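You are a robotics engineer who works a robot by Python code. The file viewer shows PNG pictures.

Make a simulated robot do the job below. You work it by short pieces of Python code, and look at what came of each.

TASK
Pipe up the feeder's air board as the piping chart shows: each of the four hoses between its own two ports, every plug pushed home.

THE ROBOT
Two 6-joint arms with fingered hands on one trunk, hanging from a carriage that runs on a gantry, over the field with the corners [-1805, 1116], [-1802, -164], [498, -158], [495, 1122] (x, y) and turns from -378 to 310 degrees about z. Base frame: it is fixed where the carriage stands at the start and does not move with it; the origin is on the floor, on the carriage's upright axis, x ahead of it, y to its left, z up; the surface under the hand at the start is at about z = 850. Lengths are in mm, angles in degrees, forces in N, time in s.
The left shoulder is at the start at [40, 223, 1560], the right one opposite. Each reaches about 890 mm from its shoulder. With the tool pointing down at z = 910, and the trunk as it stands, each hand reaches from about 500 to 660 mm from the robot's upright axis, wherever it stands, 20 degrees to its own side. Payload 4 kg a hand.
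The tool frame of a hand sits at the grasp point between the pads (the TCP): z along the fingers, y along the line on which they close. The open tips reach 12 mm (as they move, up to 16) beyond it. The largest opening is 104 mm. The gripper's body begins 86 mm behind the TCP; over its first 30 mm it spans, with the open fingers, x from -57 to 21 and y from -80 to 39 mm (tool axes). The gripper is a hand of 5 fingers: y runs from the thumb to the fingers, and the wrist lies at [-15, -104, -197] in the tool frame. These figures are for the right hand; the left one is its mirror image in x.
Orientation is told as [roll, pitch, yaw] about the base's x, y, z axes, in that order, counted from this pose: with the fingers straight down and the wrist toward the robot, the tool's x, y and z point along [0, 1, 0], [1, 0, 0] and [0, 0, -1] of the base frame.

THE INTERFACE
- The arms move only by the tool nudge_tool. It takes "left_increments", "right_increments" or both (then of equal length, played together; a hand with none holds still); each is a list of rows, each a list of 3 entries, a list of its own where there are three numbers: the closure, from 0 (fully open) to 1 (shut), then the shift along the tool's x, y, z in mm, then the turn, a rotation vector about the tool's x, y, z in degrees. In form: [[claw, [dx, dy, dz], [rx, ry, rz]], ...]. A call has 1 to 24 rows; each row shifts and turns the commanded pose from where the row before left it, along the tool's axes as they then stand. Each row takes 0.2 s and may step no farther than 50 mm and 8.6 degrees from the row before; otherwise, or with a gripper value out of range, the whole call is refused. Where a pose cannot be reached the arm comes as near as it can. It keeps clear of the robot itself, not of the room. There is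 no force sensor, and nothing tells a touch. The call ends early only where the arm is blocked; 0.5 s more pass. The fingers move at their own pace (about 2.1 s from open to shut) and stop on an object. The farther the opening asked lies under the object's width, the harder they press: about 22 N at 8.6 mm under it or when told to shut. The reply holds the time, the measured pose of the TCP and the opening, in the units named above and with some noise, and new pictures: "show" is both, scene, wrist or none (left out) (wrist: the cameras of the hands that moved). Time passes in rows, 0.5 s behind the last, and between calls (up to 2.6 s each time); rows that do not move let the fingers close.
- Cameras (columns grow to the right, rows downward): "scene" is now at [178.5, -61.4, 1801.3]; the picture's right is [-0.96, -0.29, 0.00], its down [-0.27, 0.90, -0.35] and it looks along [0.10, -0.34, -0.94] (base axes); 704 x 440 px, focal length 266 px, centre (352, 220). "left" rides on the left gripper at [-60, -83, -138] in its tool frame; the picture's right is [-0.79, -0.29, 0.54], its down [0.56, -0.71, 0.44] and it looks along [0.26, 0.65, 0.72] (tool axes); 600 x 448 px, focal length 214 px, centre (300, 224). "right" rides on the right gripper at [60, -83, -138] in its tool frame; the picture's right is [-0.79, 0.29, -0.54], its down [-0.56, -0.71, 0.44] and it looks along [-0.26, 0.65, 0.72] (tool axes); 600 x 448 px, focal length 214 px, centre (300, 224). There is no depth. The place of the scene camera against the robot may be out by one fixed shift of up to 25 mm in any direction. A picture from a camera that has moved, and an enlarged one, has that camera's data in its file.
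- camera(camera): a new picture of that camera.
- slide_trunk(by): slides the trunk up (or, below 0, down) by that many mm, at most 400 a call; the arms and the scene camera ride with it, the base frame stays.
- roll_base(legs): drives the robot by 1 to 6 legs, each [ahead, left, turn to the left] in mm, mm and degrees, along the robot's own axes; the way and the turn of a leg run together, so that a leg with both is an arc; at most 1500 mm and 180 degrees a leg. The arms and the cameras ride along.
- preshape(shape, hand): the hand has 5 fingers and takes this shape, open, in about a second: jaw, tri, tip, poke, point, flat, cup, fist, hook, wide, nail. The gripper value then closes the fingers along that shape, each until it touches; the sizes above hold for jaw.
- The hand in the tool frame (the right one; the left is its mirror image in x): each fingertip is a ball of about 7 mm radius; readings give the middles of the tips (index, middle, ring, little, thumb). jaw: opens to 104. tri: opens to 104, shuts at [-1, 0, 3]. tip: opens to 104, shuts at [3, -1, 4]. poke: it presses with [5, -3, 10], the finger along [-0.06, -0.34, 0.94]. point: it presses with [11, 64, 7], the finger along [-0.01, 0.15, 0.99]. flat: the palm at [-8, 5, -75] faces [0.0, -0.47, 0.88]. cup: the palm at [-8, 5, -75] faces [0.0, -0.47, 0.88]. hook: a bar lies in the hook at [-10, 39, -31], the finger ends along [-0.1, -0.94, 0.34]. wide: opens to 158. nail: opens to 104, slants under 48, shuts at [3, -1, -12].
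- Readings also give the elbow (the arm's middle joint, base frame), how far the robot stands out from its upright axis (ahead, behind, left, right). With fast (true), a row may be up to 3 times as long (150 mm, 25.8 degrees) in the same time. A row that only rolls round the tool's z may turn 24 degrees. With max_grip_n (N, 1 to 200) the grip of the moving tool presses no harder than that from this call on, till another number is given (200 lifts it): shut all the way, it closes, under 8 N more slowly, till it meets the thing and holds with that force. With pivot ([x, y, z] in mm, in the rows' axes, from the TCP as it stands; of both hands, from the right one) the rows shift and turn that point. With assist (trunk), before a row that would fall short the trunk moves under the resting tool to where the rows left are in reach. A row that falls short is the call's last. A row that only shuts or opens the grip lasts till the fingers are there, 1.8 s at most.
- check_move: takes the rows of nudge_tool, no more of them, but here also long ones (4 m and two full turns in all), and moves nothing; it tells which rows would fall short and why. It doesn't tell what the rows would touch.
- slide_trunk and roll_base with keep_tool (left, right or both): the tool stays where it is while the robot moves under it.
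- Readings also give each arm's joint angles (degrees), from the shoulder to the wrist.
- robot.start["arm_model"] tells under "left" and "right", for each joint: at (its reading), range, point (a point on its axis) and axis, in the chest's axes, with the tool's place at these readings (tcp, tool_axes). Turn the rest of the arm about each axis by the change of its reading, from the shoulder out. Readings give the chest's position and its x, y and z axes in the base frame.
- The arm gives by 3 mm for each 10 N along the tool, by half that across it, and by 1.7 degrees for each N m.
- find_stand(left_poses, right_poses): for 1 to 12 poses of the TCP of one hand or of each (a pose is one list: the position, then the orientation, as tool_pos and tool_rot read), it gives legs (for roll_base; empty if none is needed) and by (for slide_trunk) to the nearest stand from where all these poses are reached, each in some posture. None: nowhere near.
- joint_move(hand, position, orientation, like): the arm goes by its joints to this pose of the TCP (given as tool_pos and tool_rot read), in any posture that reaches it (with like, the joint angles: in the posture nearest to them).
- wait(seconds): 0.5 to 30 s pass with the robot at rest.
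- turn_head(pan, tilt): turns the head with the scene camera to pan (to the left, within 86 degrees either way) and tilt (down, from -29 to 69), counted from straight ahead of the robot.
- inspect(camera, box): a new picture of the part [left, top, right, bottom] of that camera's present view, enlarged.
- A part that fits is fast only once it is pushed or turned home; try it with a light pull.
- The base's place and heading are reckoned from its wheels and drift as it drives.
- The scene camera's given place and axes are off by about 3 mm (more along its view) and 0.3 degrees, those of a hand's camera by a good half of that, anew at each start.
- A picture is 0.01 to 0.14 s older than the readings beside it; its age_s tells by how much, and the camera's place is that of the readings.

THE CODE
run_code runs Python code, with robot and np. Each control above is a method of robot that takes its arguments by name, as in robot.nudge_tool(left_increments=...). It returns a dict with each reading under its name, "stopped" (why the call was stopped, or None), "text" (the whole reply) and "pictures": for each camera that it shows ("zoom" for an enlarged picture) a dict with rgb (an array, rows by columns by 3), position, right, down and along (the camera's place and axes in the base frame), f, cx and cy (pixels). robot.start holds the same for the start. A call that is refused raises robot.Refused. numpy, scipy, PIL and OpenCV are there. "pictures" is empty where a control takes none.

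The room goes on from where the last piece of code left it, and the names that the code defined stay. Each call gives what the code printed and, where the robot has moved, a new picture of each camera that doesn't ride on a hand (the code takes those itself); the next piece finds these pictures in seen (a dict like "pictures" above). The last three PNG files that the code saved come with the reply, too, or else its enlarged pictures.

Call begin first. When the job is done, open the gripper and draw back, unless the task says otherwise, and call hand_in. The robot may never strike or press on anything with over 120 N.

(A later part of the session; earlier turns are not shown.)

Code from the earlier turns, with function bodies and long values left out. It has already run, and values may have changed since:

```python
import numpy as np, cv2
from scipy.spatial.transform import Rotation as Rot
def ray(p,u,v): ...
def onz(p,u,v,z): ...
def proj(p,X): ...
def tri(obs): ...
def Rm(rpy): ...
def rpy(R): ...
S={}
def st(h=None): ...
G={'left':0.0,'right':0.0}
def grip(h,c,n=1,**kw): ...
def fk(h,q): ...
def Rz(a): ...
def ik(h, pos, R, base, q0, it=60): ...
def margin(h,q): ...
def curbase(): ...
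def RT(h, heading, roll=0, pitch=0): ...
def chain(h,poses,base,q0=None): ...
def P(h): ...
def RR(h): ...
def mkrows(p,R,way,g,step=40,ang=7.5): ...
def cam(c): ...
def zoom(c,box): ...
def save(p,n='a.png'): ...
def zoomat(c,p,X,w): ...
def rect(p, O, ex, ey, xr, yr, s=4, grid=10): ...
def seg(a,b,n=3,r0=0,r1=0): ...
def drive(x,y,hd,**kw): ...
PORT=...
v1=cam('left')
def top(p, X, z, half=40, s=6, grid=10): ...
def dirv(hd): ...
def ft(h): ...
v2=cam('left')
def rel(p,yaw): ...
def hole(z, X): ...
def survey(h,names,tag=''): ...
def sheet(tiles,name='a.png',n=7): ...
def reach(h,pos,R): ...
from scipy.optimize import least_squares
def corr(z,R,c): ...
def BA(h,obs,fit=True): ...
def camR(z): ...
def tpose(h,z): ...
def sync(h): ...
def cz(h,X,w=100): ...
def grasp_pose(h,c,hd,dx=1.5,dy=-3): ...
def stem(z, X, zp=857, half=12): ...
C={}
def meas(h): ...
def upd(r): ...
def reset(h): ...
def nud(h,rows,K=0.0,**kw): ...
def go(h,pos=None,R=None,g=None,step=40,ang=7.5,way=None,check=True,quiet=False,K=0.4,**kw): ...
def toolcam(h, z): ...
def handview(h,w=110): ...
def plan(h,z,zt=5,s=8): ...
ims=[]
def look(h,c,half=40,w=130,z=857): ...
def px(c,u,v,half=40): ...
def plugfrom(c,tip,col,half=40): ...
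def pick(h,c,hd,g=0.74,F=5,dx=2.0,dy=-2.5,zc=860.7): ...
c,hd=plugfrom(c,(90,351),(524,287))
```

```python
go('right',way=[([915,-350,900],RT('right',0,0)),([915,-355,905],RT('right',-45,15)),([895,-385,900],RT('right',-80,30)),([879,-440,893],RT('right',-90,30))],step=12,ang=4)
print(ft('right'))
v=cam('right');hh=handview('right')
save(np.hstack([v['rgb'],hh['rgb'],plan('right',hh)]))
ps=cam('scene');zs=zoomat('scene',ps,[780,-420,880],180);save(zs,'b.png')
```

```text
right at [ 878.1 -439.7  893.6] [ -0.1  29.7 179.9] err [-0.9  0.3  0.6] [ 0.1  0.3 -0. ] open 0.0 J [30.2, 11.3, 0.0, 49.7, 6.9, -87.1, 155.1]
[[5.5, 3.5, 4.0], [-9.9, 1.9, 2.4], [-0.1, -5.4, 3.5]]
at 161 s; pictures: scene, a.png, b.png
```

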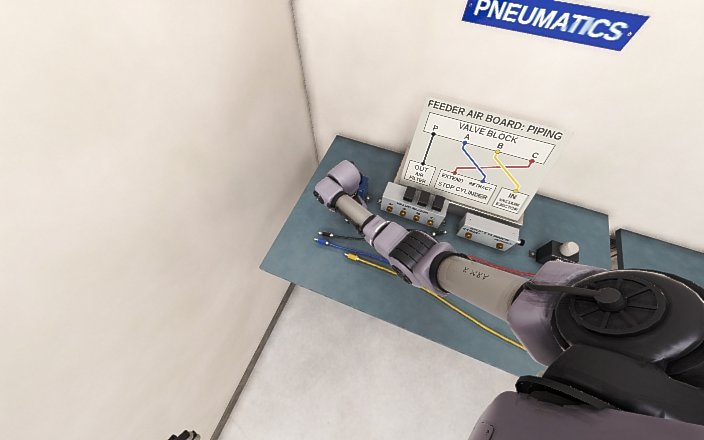

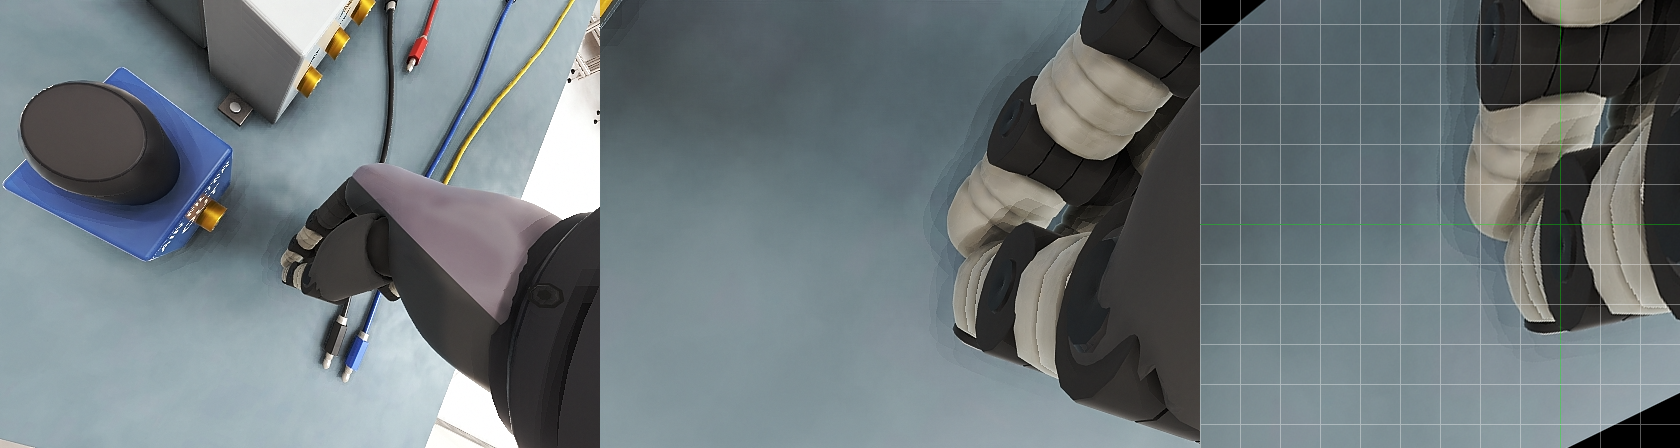

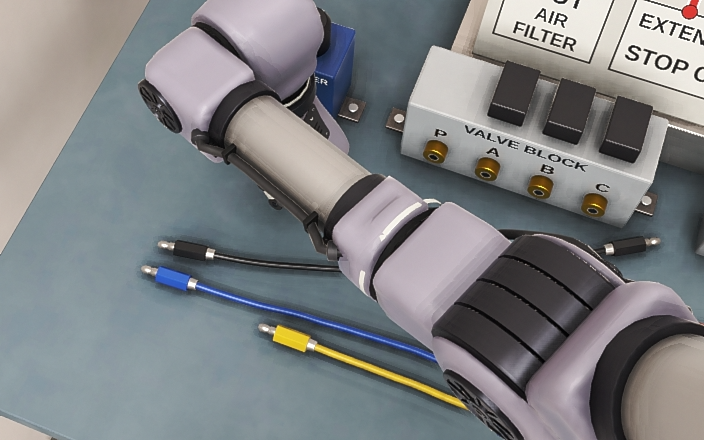

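```python
go('right',way=[([885,-400,930],RT('right',-50,15)),([880,-365,910],RT('right',5,0))],g=0.74)
upd(robot.preshape(shape='nail',hand='right'));G['right']=0
ims=[]
for g in (0.5,0.6,0.7,0.76,0.82,0.88):
    grip('right',g,n=3,max_grip_n=20);print(g,S['right_opening'],S['right_fingertips'])
    if g in(0.6,0.76,0.88):
        ims.append(zoomat('right',None,[310,250],200)['rgb'])
save(np.hstack(ims))
grip('right',0.76,n=2)
c=[910,-355];save(look('right',c),'b.png')
```

```text
right at [ 880.2 -366.2  910.8] [ -0.5   0.1 -84.8] err [ 0.2 -1.2  0.8] [0.  0.5 0.2] open 26.5 J [14.2, -3.4, 0.0, 67.6, -39.7, -70.8, 77.0]
0.5 52.0 [[9.1, 32.1, -9.1], [-9.5, -4.2, -47.1], [-25.3, -7.2, -56.9], [-41.7, -9.0, -62.2], [0.6, -34.2, -9.6]]
0.6 39.9 [[8.5, 26.5, -12.2], [-9.5, -4.2, -47.1], [-26.1, -7.0, -55.1], [-41.7, -10.0, -62.0], [-0.2, -29.0, -11.4]]
0.7 31.0 [[7.8, 21.4, -12.5], [-9.5, -4.2, -47.1], [-26.1, -7.0, -55.1], [-41.7, -10.0, -62.0], [1.0, -24.4, -13.1]]
0.76 23.6 [[7.7, 19.3, -11.9], [-9.5, -4.2, -47.1], [-26.1, -7.0, -55.1], [-41.7, -10.0, -62.0], [1.7, -20.8, -12.8]]
0.82 16.2 [[6.8, 14.7, -11.3], [-9.5, -4.2, -47.1], [-25.7, -8.1, -54.6], [-41.7, -10.0, -62.0], [1.1, -16.7, -13.0]]
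0.88 11.3 [[6.5, 11.1, -12.5], [-9.5, -4.2, -47.1], [-26.6, -7.7, -55.6], [-41.7, -10.0, -62.0], [1.2, -12.8, -12.4]]
at 173 s; pictures: scene, a.png, b.png
```

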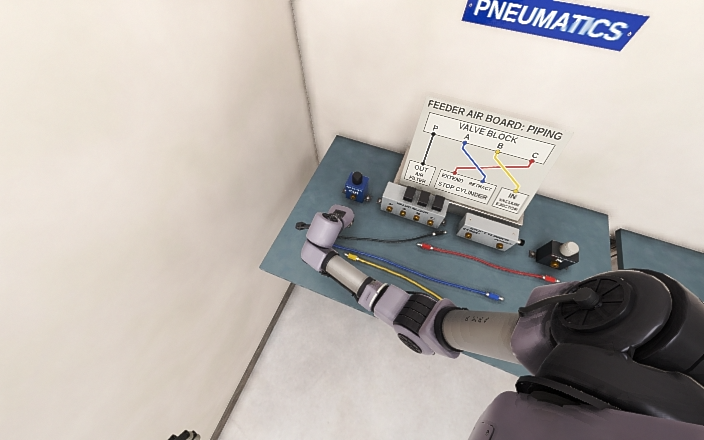

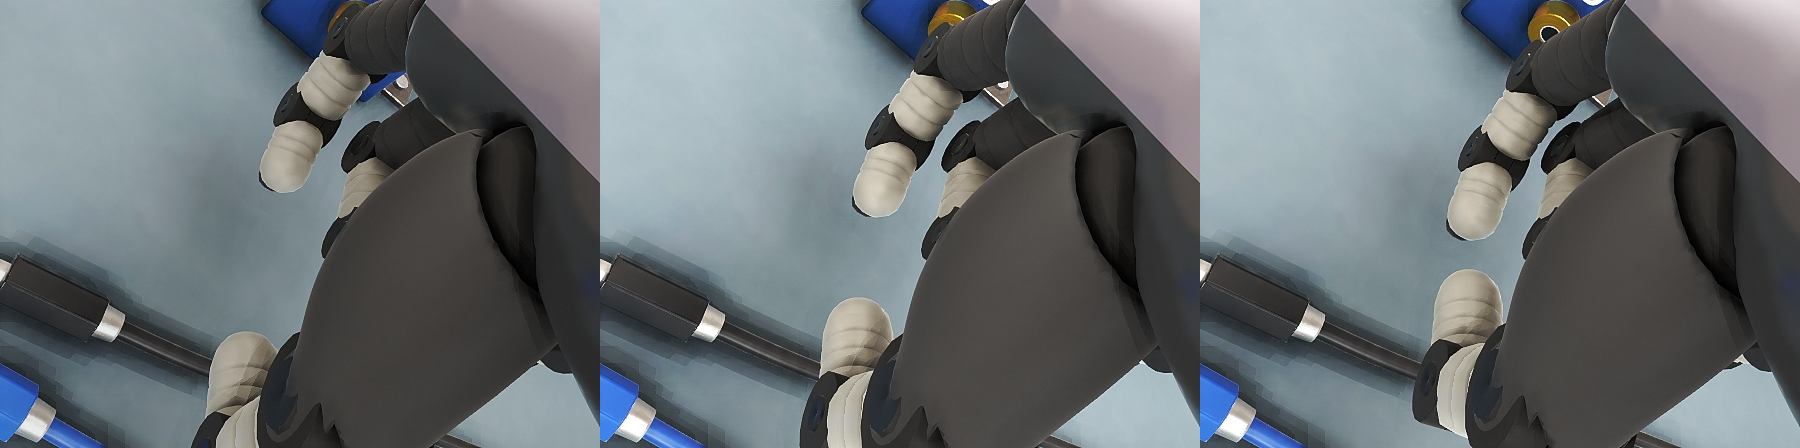

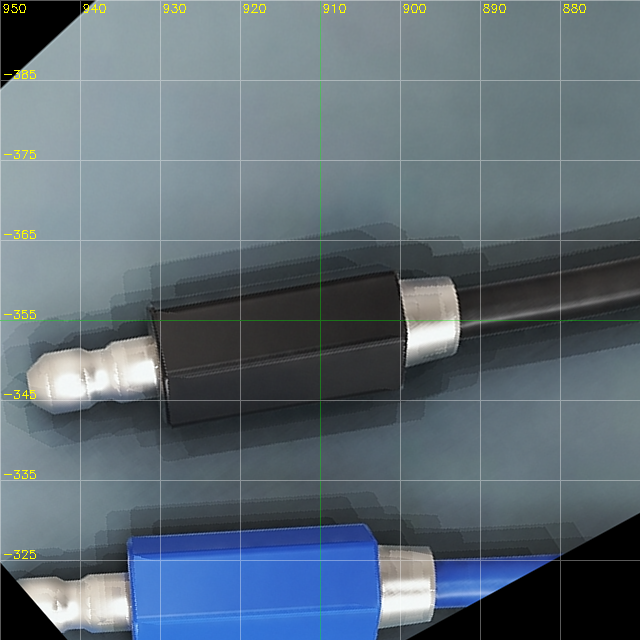

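```python
c,hd=plugfrom(c,(27,385),(459,313));print(c,hd)
upd(robot.preshape(shape='tri',hand='right'));grip('right',0.76,n=3)
p,R=grasp_pose('right',c,hd,2,-2.5)
go('right',p+[0,0,885],R,step=25,quiet=True);go('right',p+[0,0,868],R,step=10,quiet=True);go('right',p+[0,0,862],R,step=4,K=0)
grip('right',1.0,n=1,max_grip_n=5);grip('right',1.0,n=3);print(ft('right'))
go('right',[890,-405,863],RT('right',-5),step=12,ang=4,K=0);print(ft('right'))
hh=handview('right')
grip('right',0.7,n=3)
go('right',[870,-405,910],RT('right',0),step=15)
c=[895,-395];save(look('right',c));save(np.hstack([hh['rgb'],plan('right',hh)]),'b.png')
```

```text
length 54.7
[ 915.554 -352.054] 9.462322208025618
right at [ 914.2 -354.   863. ] [  0.   -0.1 -80.3] err [0.2 0.8 1. ] [-0.1 -0.1  0.3] open 24.8 J [20.3, -4.1, 0.0, 48.9, -44.0, -58.8, 83.4]
[[7.4, 11.8, 3.7], [-10.0, 12.1, 3.8], [0.7, -13.7, 2.6]]
right at [ 890.  -404.9  863.5] [  0.4   0.1 -94.8] err [-0.   0.1  0.5] [ 0.  -0.4  0.2] open 9.4 J [23.9, 0.2, 0.0, 43.8, -40.2, -64.1, 93.9]
[[7.4, 11.8, 3.7], [-10.2, 10.1, 3.5], [1.3, -14.1, 3.7]]
right at [ 871.  -405.   910.6] [  0.2  -0.  -89.8] err [1.  0.  0.6] [-0.  -0.2  0.2] open 29.1 J [16.2, 1.0, 0.0, 64.8, -35.9, -71.6, 80.6]
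at 186 s; pictures: scene, a.png, b.png
```

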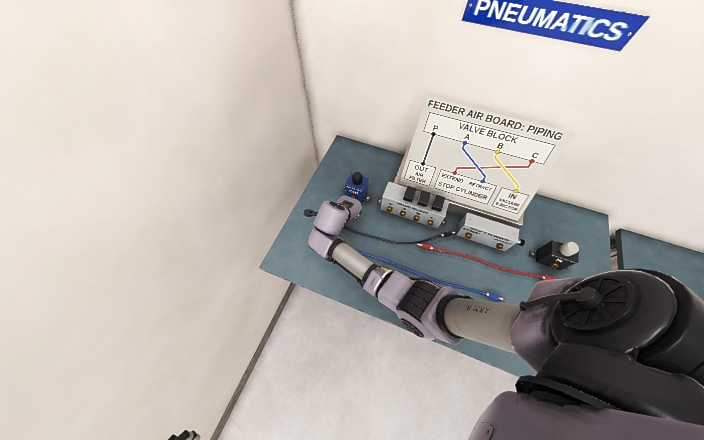

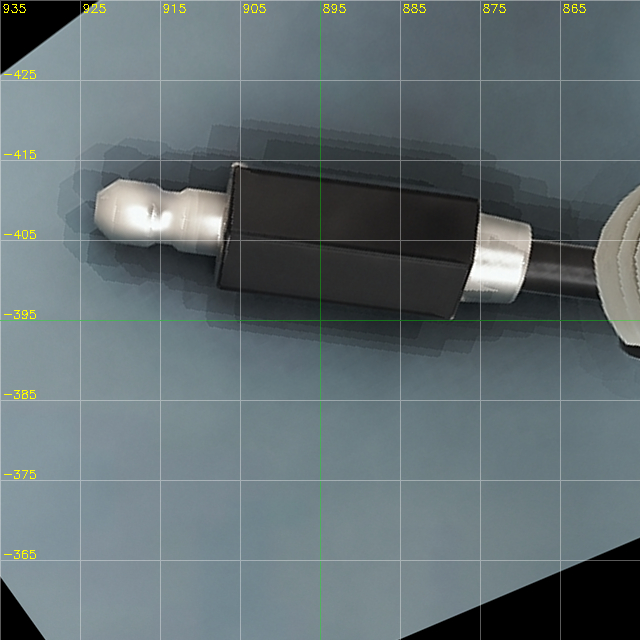

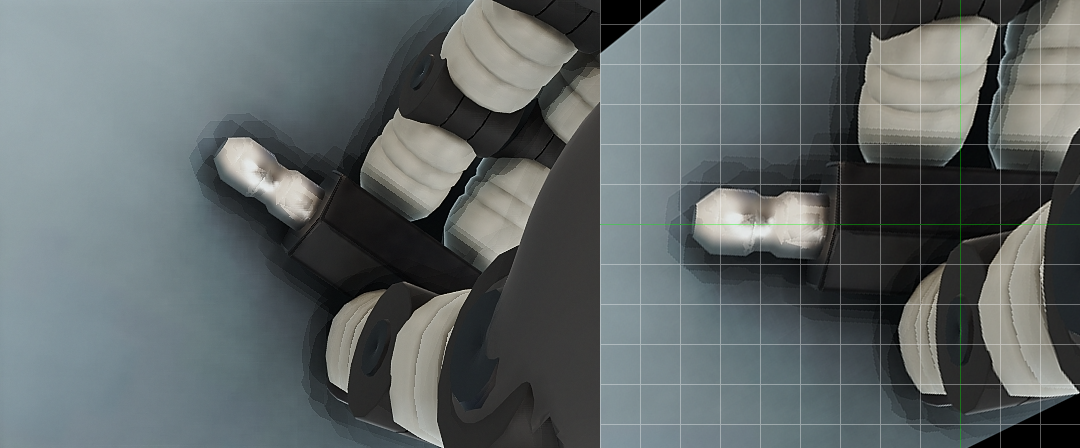

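```python
c,hd=plugfrom(c,(95,208),(530,264));print(c,hd)
upd(robot.preshape(shape='nail',hand='right'));grip('right',0.74,n=3,max_grip_n=20)
R=RT('right',hd-8);p=np.array([*c,0])-R@[4,-1,0]
go('right',p+[0,0,872],R,step=25);go('right',p+[0,0,852],R,step=8)
for zc in (849,847,845,843.5):
    go('right',p+[0,0,zc],R,step=4,K=0)
print(ft('right'))
def handview(h,w=110,zt=5):
    s=1 if h=='right' else -1
    t=toolcam(h,dict(f=214.,cx=300.,cy=224.));u=proj(t,[s*18,-3,zt])
    return toolcam(h,zoomat(h,None,u,w))
h0=handview('right',zt=-12);save(np.hstack([h0['rgb'],plan('right',h0,-12)]))
```

```text
length 54.8
[ 891.883 -404.978] -7.335661648057179
right at [ 887.6 -404.3  871.9] [   0.2    0.1 -105.4] err [-0.1  0.6 -0.1] [ 0.1 -0.2 -0.1] open 26.4 J [27.3, -0.4, 0.0, 40.2, -39.9, -70.9, 102.5]
right at [ 886.7 -405.3  851.9] [   0.2    0.1 -105.4] err [-1.  -0.5 -0.1] [ 0.  -0.2 -0. ] open 26.4 J [29.6, -0.3, 0.0, 32.0, -41.3, -66.2, 106.5]
right at [ 888.6 -404.1  848.2] [   0.1    0.1 -105.3] err [ 0.8  0.8 -0.8] [ 0.1 -0.1  0. ] open 26.4 J [30.3, -0.3, 0.0, 30.0, -41.6, -65.4, 107.4]
right at [ 887.2 -404.6  845.7] [   0.2    0.1 -105.3] err [-0.5  0.3 -1.3] [ 0.1 -0.2  0. ] open 26.4 J [30.7, -0.3, 0.0, 29.0, -41.8, -64.8, 107.9]
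right at [ 888.8 -404.3  845.6] [   0.3    0.1 -105.3] err [1.  0.6 0.6] [ 0.  -0.3  0. ] open 26.5 J [31.0, -0.3, 0.0, 28.1, -42.0, -64.4, 108.3]
right at [ 889.2 -404.7  845.1] [   0.2   -0.  -105.3] err [1.4 0.2 1.6] [-0.1 -0.2  0. ] open 27.0 J [31.3, -0.3, 0.0, 27.5, -42.1, -64.1, 108.6]
[[7.9, 20.7, -12.1], [-10.0, -4.4, -46.8], [0.7, -20.3, -13.0]]
at 193 s; pictures: scene, a.png
```

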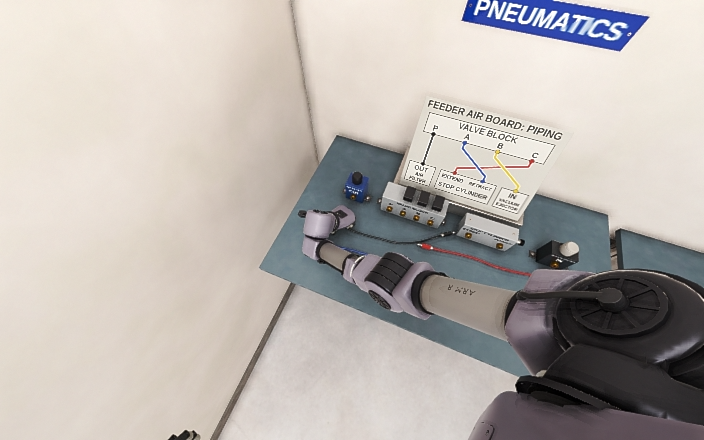

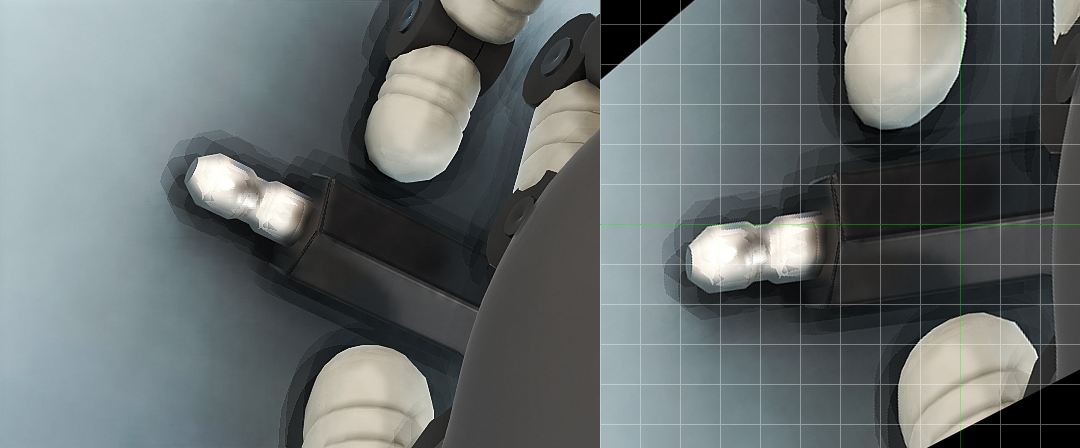

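```python
go('right',p+[0,0,844.5],R,step=4,K=0,quiet=True)
grip('right',1.0,n=1,max_grip_n=5);grip('right',1.0,n=3);print(S['right_opening'],ft('right'))
h0=handview('right',zt=-12)
go('right',p+[0,0,862],R,step=8,K=0);print(ft('right'))
h1=handview('right',zt=-12)
upd(robot.wait(seconds=6));print(S['right_opening'],ft('right'))
h2=handview('right',zt=-12)
save(np.vstack([np.hstack([x['rgb'] for x in(h0,h1,h2)]),np.hstack([np.pad(plan('right',x,-12),((0,0),(60,60),(0,0))) for x in(h0,h1,h2)])]))
```

```text
11.9 [[7.3, 10.1, -11.6], [-9.7, -3.7, -53.3], [0.8, -16.0, -12.7]]
right at [ 887.5 -404.   861.4] [   0.1    0.1 -105.4] err [-0.3  0.9 -0.6] [ 0.  -0.1 -0.1] open 11.0 J [28.6, -0.3, 0.0, 35.9, -40.5, -68.5, 104.4]
[[7.3, 10.1, -11.6], [-9.8, -3.1, -56.7], [0.8, -16.0, -12.7]]
11.1 [[6.8, 10.7, -12.5], [-9.8, -3.1, -56.7], [1.4, -14.5, -13.6]]
at 203 s; pictures: scene, a.png
```

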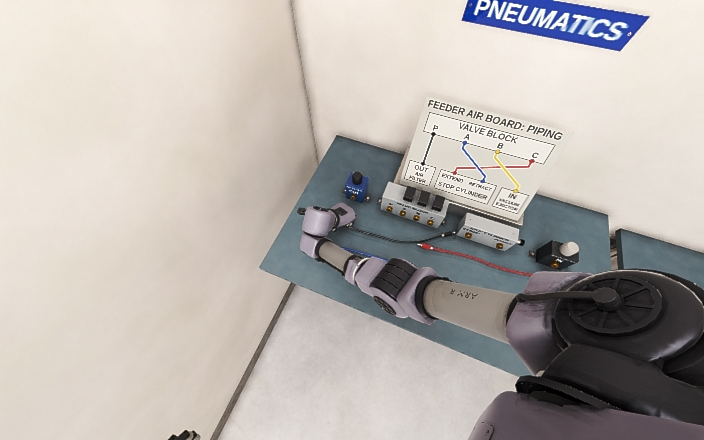

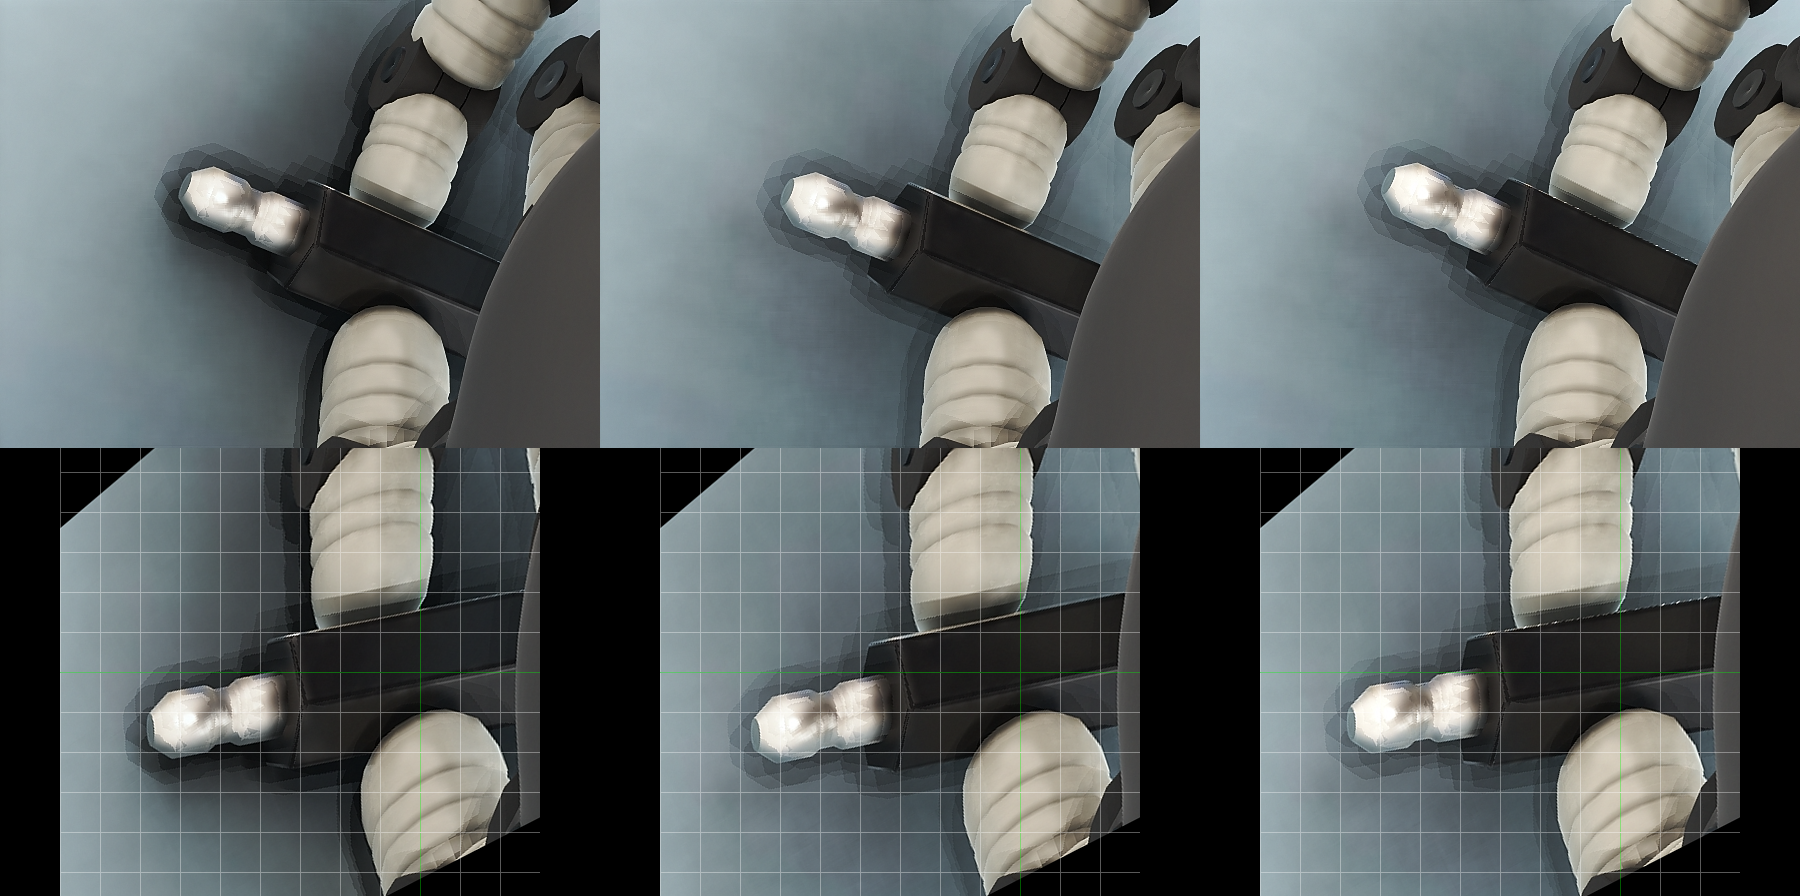

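```python
def unit(v): v=np.array(v,float);return v/np.linalg.norm(v)
def plugpose(h,t,d,tipw,hd,roll=0,pitch=0):
    # tool pose that puts the plug's tip (t, direction d in the tool frame) at tipw, pointing along heading hd
    Ra=RT(h,hd,roll,pitch);D=Ra@np.array([1 if h=='right' else -1,0,0.]);a=Ra@unit(d)
    ax=np.cross(a,D);R=Rot.from_rotvec(ax/max(1e-9,np.linalg.norm(ax))*np.arcsin(np.linalg.norm(ax))).as_matrix()@Ra
    return np.array(tipw,float)-R@np.array(t,float),R
t=np.array([34,-7,-13.]);d=unit([1,-0.19,0])
for roll in (15,25,35):
  for cz_ in (1470,1520):
    for bh in (-18,-28):
        b=list(curbase());b[2]=bh;b[3]=cz_
        out_=[]
        for yy in (-440,-525):
            pp,R=plugpose('right',t,d,[879.4,yy,887],-90,roll)
            q,e,_=ik('right',pp,R,b,[30,11,0,50,7,-87,155]);out_.append((q.round(),round(e,1)))
        print(roll,cz_,bh,out_)
grip('right',1.0,n=4,max_grip_n=8);print(S['right_opening'],ft('right'))
h2=handview('right',zt=-12);save(np.hstack([h2['rgb'],plan('right',h2,-12)]))
```

```text
15 1470 -18 [(array([ 54.,   6.,   0.,   2.,   1., -78., 165.]), np.float64(13.9)), (array([ 51.,  12.,   0.,  10.,   3., -80., 159.]), np.float64(47.3))]
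15 1470 -28 [(array([ 46.,  -2.,   0.,  22.,  -5., -89., 165.]), np.float64(40.9)), (array([ 48.,   3.,   0.,  22.,  -3., -88., 159.]), np.float64(75.7))]
15 1520 -18 [(array([ 46.,   6.,   0.,  10.,   2., -75., 166.]), np.float64(37.9)), (array([ 47.,  11.,   0.,  10.,   3., -74., 159.]), np.float64(70.3))]
15 1520 -28 [(array([ 39.,  -3.,   0.,  29.,  -6., -81., 165.]), np.float64(55.5)), (array([ 52.,   3.,   0.,   6.,  -3., -74., 160.]), np.float64(99.7))]
25 1470 -18 [(array([ 36.,   8.,   0.,  38.,   8., -87., 164.]), np.float64(0.3)), (array([ 51.,  14.,   0.,  10.,   9., -74., 155.]), np.float64(28.2))]
25 1470 -28 [(array([ 55.,  -1.,   0.,   2.,  -0., -70., 162.]), np.float64(16.4)), (array([ 53.,   5.,   0.,  10.,   2., -71., 156.]), np.float64(50.5))]
25 1520 -18 [(array([ 48.,   7.,   0.,   6.,   7., -67., 162.]), np.float64(16.5)), (array([ 47.,  13.,   0.,  10.,   9., -68., 155.]), np.float64(53.2))]
25 1520 -28 [(array([ 51.,  -1.,   0.,   4.,  -0., -67., 163.]), np.float64(43.2)), (array([ 49.,   4.,   0.,  10.,   2., -66., 157.]), np.float64(73.4))]
35 1470 -18 [(array([ 26.,  10.,   0.,  54.,  15., -85., 164.]), np.float64(0.0)), (array([ 46.,  16.,   0.,  16.,  17., -69., 152.]), np.float64(3.0))]
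35 1470 -28 [(array([ 40.,   0.,   0.,  32.,   5., -77., 159.]), np.float64(0.2)), (array([ 52.,   6.,   0.,  10.,   9., -66., 151.]), np.float64(34.0))]
35 1520 -18 [(array([ 33.,   9.,   0.,  33.,  14., -71., 160.]), np.float64(0.1)), (array([ 46.,  15.,   0.,  10.,  17., -62., 150.]), np.float64(35.6))]
35 1520 -28 [(array([ 47.,   0.,   0.,  10.,   6., -60., 158.]), np.float64(22.9)), (array([ 49.,   6.,   0.,  10.,   9., -61., 152.]), np.float64(59.0))]
10.4 [[6.7, 9.5, -13.1], [-10.8, -2.4, -58.0], [0.1, -14.4, -12.4]]
at 204 s; pictures: scene, a.png
```

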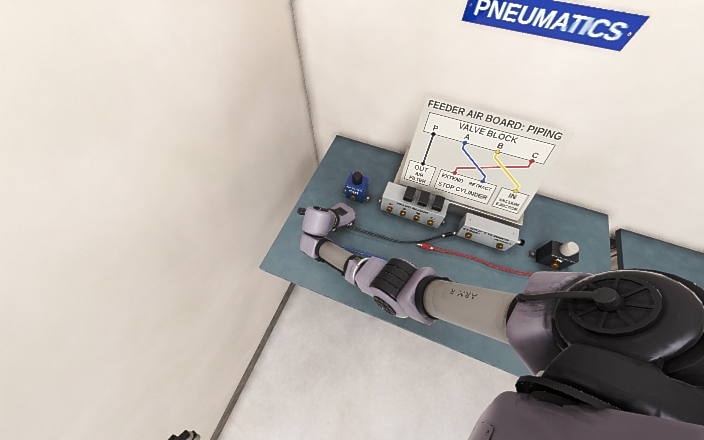

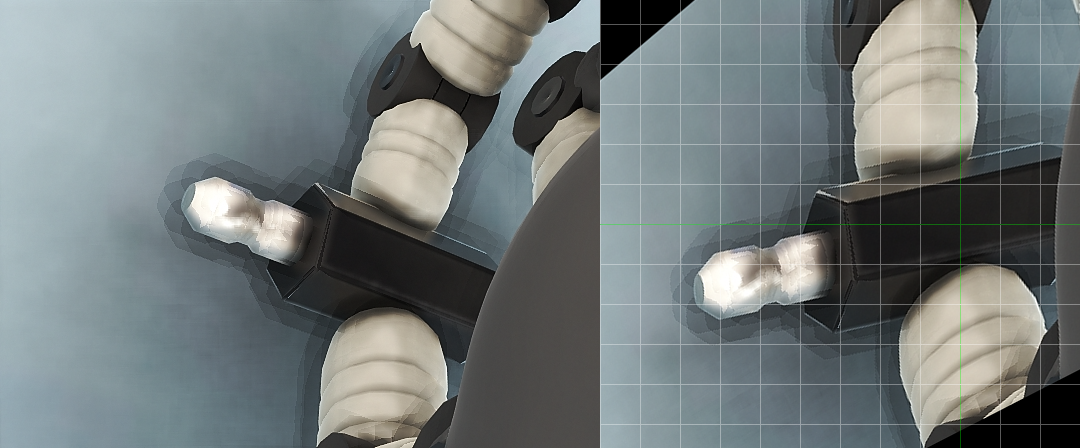

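```python
for roll in (20,30):
  for cz_ in (1370,1410):
    for bh,by in ((-18,113),(-18,70)):
        b=list(curbase());b[2]=bh;b[3]=cz_;b[1]=by
        out_=[]
        for yy in (-440,-525):
            pp,R=plugpose('right',t,d,[879.4,yy,887],-90,roll)
            q,e,_=ik('right',pp,R,b,[30,11,0,50,7,-87,155]);out_.append((q.round(),round(e,1)))
        print(roll,cz_,bh,by,out_)
grip('right',1.0,n=4,max_grip_n=12);print(S['right_opening'],ft('right'))
h1=handview('right',zt=-12)
upd(robot.wait(seconds=4));print(S['right_opening'],ft('right'))
h2=handview('right',zt=-12);save(np.hstack([h1['rgb'],h2['rgb'],plan('right',h2,-12)]))
```

```text
20 1370 -18 113 [(array([  35.,    9.,    0.,   58.,    7., -111.,  167.]), np.float64(0.0)), (array([ 50.,  15.,   0.,  28.,   7., -97., 158.]), np.float64(0.0))]
20 1370 -18 70 [(array([  31.,    5.,    0.,   66.,    5., -114.,  170.]), np.float64(0.0)), (array([  40.,   12.,    0.,   48.,    8., -106.,  163.]), np.float64(0.0))]
20 1410 -18 113 [(array([  36.,    8.,    0.,   49.,    6., -103.,  166.]), np.float64(0.0)), (array([ 60.,  14.,   0.,   2.,   4., -79., 156.]), np.float64(12.1))]
20 1410 -18 70 [(array([  31.,    4.,    0.,   58.,    4., -107.,  169.]), np.float64(0.0)), (array([ 43.,  12.,   0.,  35.,   7., -96., 162.]), np.float64(0.1))]
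30 1370 -18 113 [(array([  27.,   11.,    0.,   71.,   14., -107.,  168.]), np.float64(0.0)), (array([ 38.,  18.,   0.,  51.,  17., -99., 160.]), np.float64(0.0))]
30 1370 -18 70 [(array([  24.,    7.,    0.,   78.,   11., -110.,  171.]), np.float64(0.0)), (array([  32.,   15.,    0.,   63.,   16., -104.,  165.]), np.float64(0.0))]
30 1410 -18 113 [(array([  28.,   11.,    0.,   64.,   13., -100.,  167.]), np.float64(0.1)), (array([ 41.,  17.,   0.,  39.,  15., -90., 158.]), np.float64(0.0))]
30 1410 -18 70 [(array([  24.,    6.,    0.,   71.,   10., -103.,  169.]), np.float64(0.0)), (array([ 33.,  14.,   0.,  54.,  15., -96., 163.]), np.float64(0.0))]
8.0 [[6.7, 9.5, -13.1], [-9.9, -2.5, -58.6], [-0.4, -13.8, -13.2]]
7.6 [[7.3, 9.3, -11.8], [-9.9, -2.5, -58.6], [-0.4, -13.6, -13.8]]
at 209 s; pictures: scene, a.png
```

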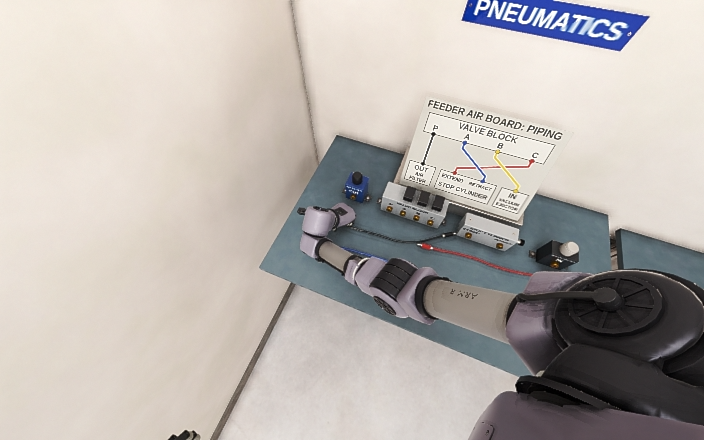

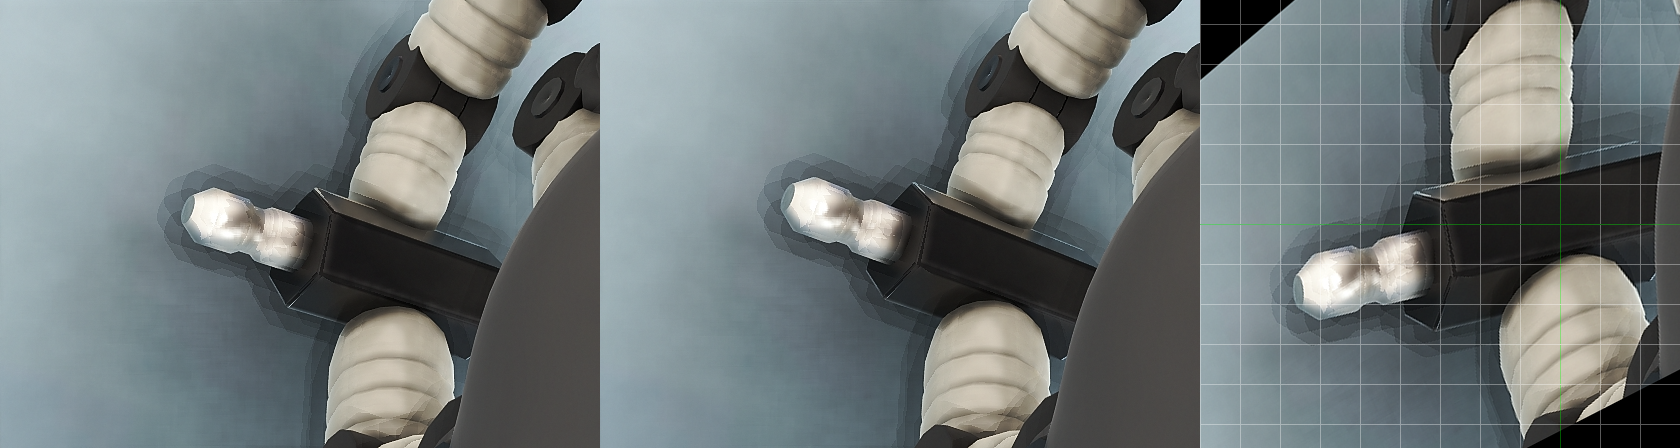

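```python
upd(robot.slide_trunk(by=-70,keep_tool='right'));reset('right');reset('left');print(C['right'][0],S['chest position'],ft('right'))
t=np.array([33.5,-8,-14.]);d=unit([1,-0.22,0])
way=[plugpose('right',t,d,tp,hd_,ro) for tp,hd_,ro in [([935,-385,882],-10,0),([935,-390,885],-45,12),([900,-425,887],-78,25),([880,-478,887],-90,30)]]
for w in way:
    go('right',w[0],w[1],step=15,ang=5);print(ft('right'))
v=cam('right');hh=handview('right',zt=-12)
save(np.hstack([v['rgb'],hh['rgb'],plan('right',hh,-12)]))
```

```text
[ 887.76  -404.31   861.194] [493.4, 111.3, 1401.9] [[7.3, 9.3, -11.8], [-9.9, -2.5, -58.6], [-0.4, -13.6, -13.8]]
right at [ 899.9 -380.2  868.1] [  -0.    -0.2 -112.4] err [-1.1 -0.6  0.1] [-0.1  0.1 -0. ] open 7.5 J [27.4, -3.6, 0.0, 52.6, -40.2, -86.2, 101.3]
[[7.3, 9.3, -11.8], [-9.9, -2.5, -58.6], [-0.4, -13.6, -13.8]]
right at [ 912.6 -362.8  871. ] [  -2.8   11.3 -147.7] err [ 0.3  1.3 -0.2] [-0.1  0.5 -0. ] open 7.5 J [39.0, -1.1, 0.0, 40.1, -18.7, -97.9, 129.9]
[[7.3, 9.3, -11.8], [-9.9, -2.5, -58.6], [-0.4, -13.6, -13.8]]
right at [ 898.2 -390.5  874.7] [ -6.   24.3 178.2] err [ 0.1 -0.3  0.7] [ 0.3  0.1 -0. ] open 7.2 J [33.3, 7.4, 0.0, 55.5, 6.2, -102.7, 156.7]
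[[7.3, 9.3, -11.8], [-9.9, -2.5, -58.6], [-0.4, -13.6, -13.8]]
right at [ 886.9 -443.5  874.9] [ -7.   29.2 166. ] err [0.4 0.  0.3] [-0.1  0.   0.2] open 7.2 J [32.5, 14.2, 0.0, 55.7, 15.8, -97.9, 164.7]
[[7.0, 9.1, -11.3], [-9.9, -2.5, -58.6], [0.0, -12.7, -13.6]]
at 217 s; pictures: scene, a.png
```

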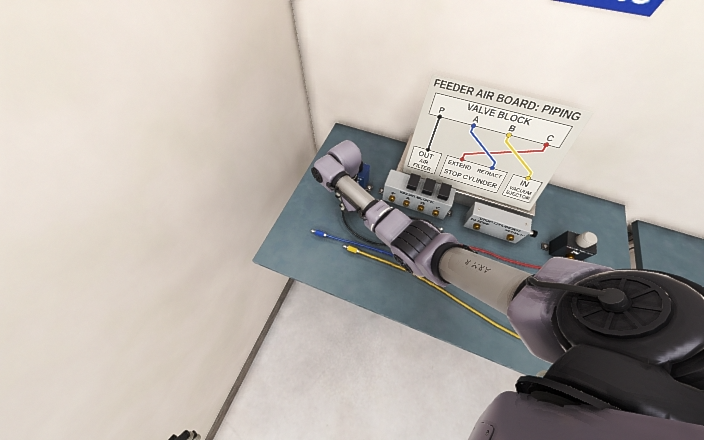

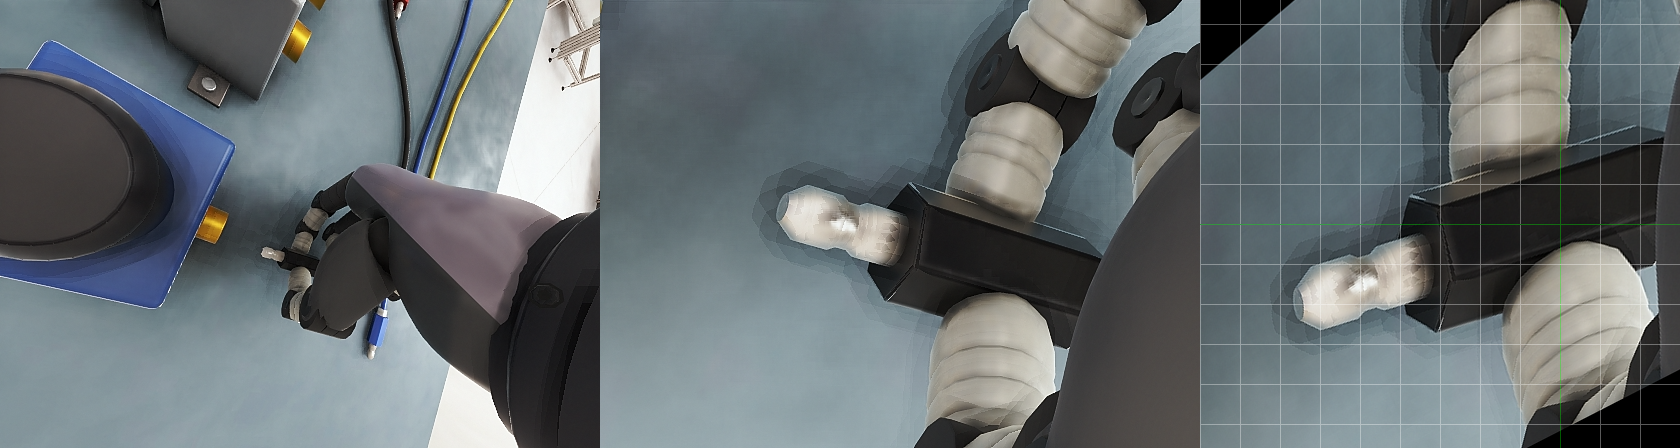

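```python
print('knob',*tri([(v1,445,54),(v2,321,123)]),'cam',v['position'])
AF=14.0;AC=AF/np.cos(np.pi/6);LS=16.3;LB=30.0
def pmodel(x):
    # x: front-face centre (3), yaw, pitch, spin -> origin, axes
    R=Rot.from_euler('ZYX',x[3:6],degrees=True).as_matrix();return np.array(x[:3]),R
def pverts(x):
    o,R=pmodel(x);a=np.radians(np.arange(6)*60);r=AC/2-0.15
    F=np.array([o+R@[0,r*np.cos(k),r*np.sin(k)] for k in a]);return F,F-R[:,0]*LB,o+R[:,0]*LS
def big(z,gam=0.55,s=2):
    im=(255*(z['rgb']/255.)**gam).astype(np.uint8);return cv2.resize(im,None,fx=s,fy=s,interpolation=cv2.INTER_CUBIC)
def overlay(z,x,s=2,gam=0.55):
    im=big(z,gam,s);F,B,T=pverts(x);q=lambda X:tuple(int(round(k)) for k in proj(z,X)*s)
    for i in range(6):
        cv2.line(im,q(F[i]),q(F[(i+1)%6]),(0,255,0),1);cv2.line(im,q(F[i]),q(B[i]),(0,255,255),1);cv2.putText(im,str(i),q(F[i]),0,0.5,(255,0,0),1)
    cv2.line(im,q(x[:3]),q(T),(255,0,0),1);cv2.circle(im,q(T),4,(255,0,0),1);return im
x0=np.array([17.5,-5.5,-14,-15,5,30])
save(np.hstack([big(hh)[200:760,280:1040],overlay(hh,x0)[200:760,280:1040]]))
```

```text
knob [ 773.232 -384.615 1035.446] [array([-93.6, 153.7]), array([-100.8,  -26.3])] cam [ 877.8 -520.3 1028.3]
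at 217 s; pictures: a.png
```

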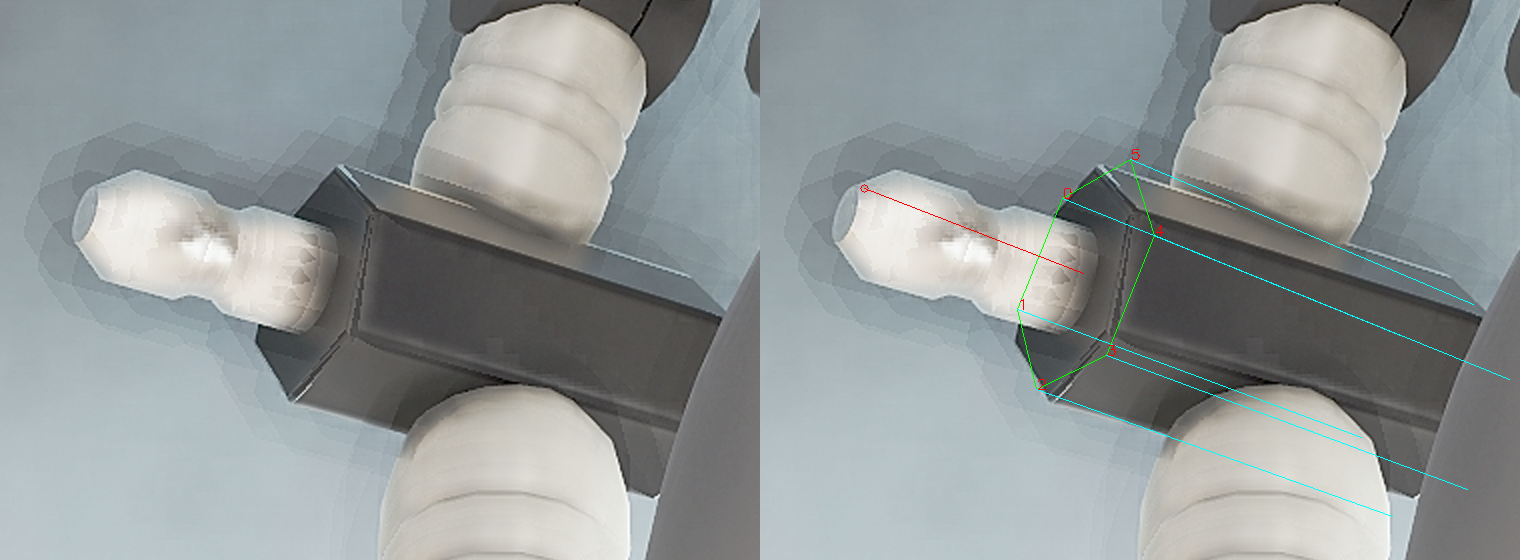

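```python
o_,d_=ray(v1,445,54);print('knob top',o_+d_*(880.5-o_[0])/d_[0])
def fitplug(z,pts,x0,off=(280,200),s=2,prior=None):
    def res(x):
        F,B,T=pverts(x);out=[]
        for k,uv in pts.items():
            u=(np.array(uv,float)+off)/s
            if k[0]=='L':   # a point on a long edge
                i=int(k[1]);a=proj(z,F[i]);b=proj(z,B[i]);n=unit([-(b-a)[1],(b-a)[0]]);out+=[(u-a)@n]
            else:
                X=T if k=='T' else (F if k[0]=='F' else B)[int(k[1])];out+=list(proj(z,X)-u)
        if prior is not None:
            o,R=pmodel(x);w=np.array(prior[0])-o;w=w-R[:,0]*(w@R[:,0]);out+=[1.2*w[1]/prior[1],1.2*w[2]/prior[2]]
        return np.array(out)
    r=least_squares(res,x0);sd=1.2*np.sqrt(np.diag(np.linalg.inv(r.jac.T@r.jac)))
    o,R=pmodel(r.x);print('fit',r.x.round(2),'sd',sd.round(2),'rms',np.sqrt(np.mean(r.fun**2)).round(2),'tip',(o+R[:,0]*LS).round(2),'dir',R[:,0].round(3))
    return r.x,o+R[:,0]*LS,R[:,0]
pts=dict(F5=(340,164),F4=(377,211),F3=(354,337),F2=(294,403),F1=(255,342),T=(86,214),B5=(688,276),B2=(657,498),L4=(720,316))
x,t,d=fitplug(hh,pts,x0)
mid=(np.array(S['right_fingertips'][0])+S['right_fingertips'][4])/2;print(mid)
x,t,d=fitplug(hh,pts,x0,prior=(mid,0.7,2))
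save(overlay(hh,x)[200:760,280:1040])
```

```text
knob top [ 880.5   -551.58   974.008]
fit [ 17.33  -5.28 -12.36 -18.56   2.3   45.07] sd [0.27 0.48 0.77 0.28 0.49 0.61] rms 0.97 tip [ 32.77 -10.46 -13.01] dir [ 0.947 -0.318 -0.04 ]
[  3.5   -1.8  -12.45]
fit [ 17.48  -5.55 -12.79 -18.64   2.49  45.06] sd [0.24 0.42 0.68 0.27 0.46 0.61] rms 0.99 tip [ 32.91 -10.75 -13.5 ] dir [ 0.947 -0.319 -0.043]
at 217 s; pictures: a.png
```

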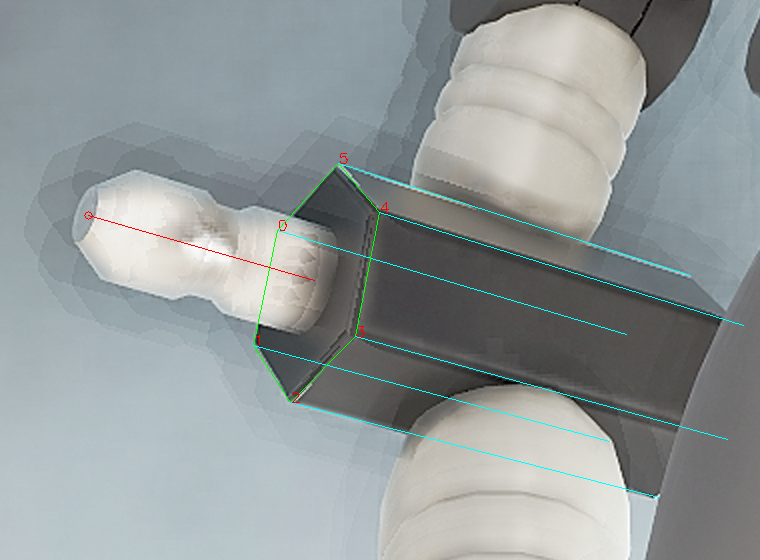

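```python
t=np.array([32.85,-10.6,-13.25])
def portoverlay(h,n,x=None,w=110,s=2):
    z=cz(h,np.array(PORT[n])+[0,8,0],w);im=big(z,0.7,s);q=lambda X,zz=z:tuple(int(round(k)) for k in proj(zz,X)*s)
    for r_,dy in((11,0),(4.2,0),(11,-14)):
        pp=[q(np.array(PORT[n])+[r_*np.cos(a),dy,r_*np.sin(a)]) for a in np.linspace(0,2*np.pi,37)]
        cv2.polylines(im,[np.array(pp)],False,(0,255,0),1)
    cv2.line(im,q(PORT[n]),q(np.array(PORT[n])+[0,55,0]),(0,255,0),1)
    if x is not None:
        zt=toolcam(h,z);F,B,T=pverts(x)
        for i in range(6): cv2.line(im,q(F[i],zt),q(F[(i+1)%6],zt),(255,0,0),1)
        cv2.circle(im,q(T,zt),4,(255,0,0),1)
    return im,z
pp,R=plugpose('right',t,d,np.array(PORT['OUT'])+[0,7,0],-89,31)
print(ik('right',pp,R,curbase(),S['right_joint angles'])[:2])
go('right',pp,R,step=8,ang=3)
go('right',pp,R,step=8,ang=3)
im,z=portoverlay('right','OUT',x);save(im)
```

```text
(array([ 37.79 ,  17.897,   0.   ,  46.118,  23.056, -95.969, 162.951]), np.float64(0.21904468993626094))
right at [ 885.4 -466.5  877.1] [-13.3  28.7 159.7] err [ 0.2 -0.1 -0.5] [0.1 0.1 0.1] open 7.7 J [37.6, 17.9, 0.0, 46.6, 23.1, -96.2, 163.1]
right at [ 885.5 -466.9  877.2] [-13.2  28.8 159.7] err [ 0.2 -0.5 -0.4] [-0.   0.   0.1] open 7.7 J [37.5, 17.8, 0.0, 46.6, 23.0, -96.2, 163.1]
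at 221 s; pictures: scene, a.png
```

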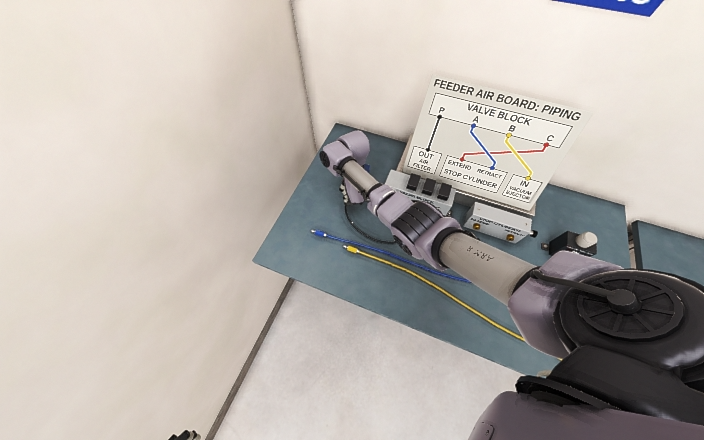

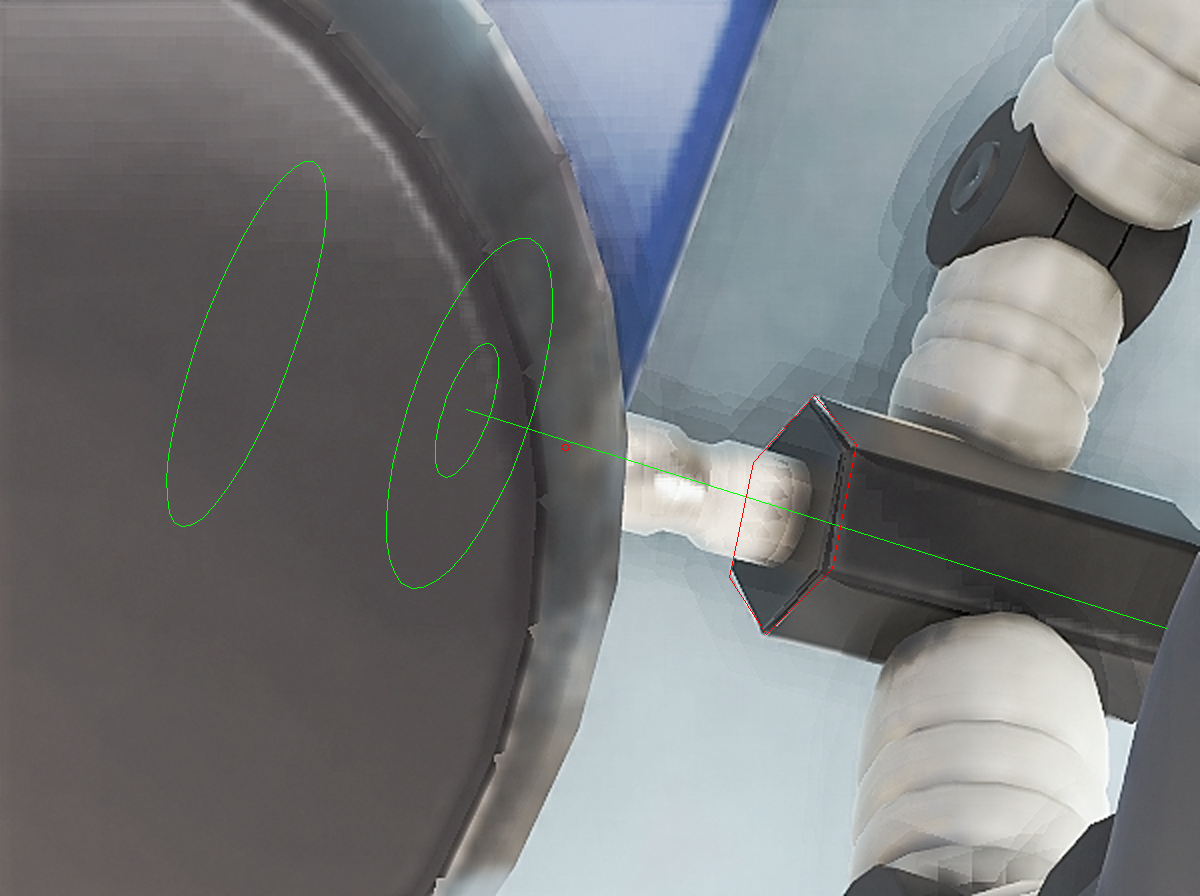

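```python
go('right',pp+[0,22,0],R,step=8,ang=3)
im,z=portoverlay('right','OUT',x,w=130);save(im)
```

```text
right at [ 884.9 -444.1  878. ] [-13.2  28.7 159.7] err [-0.4  0.3  0.5] [-0.   0.1  0.1] open 7.8 J [33.5, 16.5, 0.0, 54.5, 23.1, -99.3, 166.4]
at 222 s; pictures: scene, a.png
```

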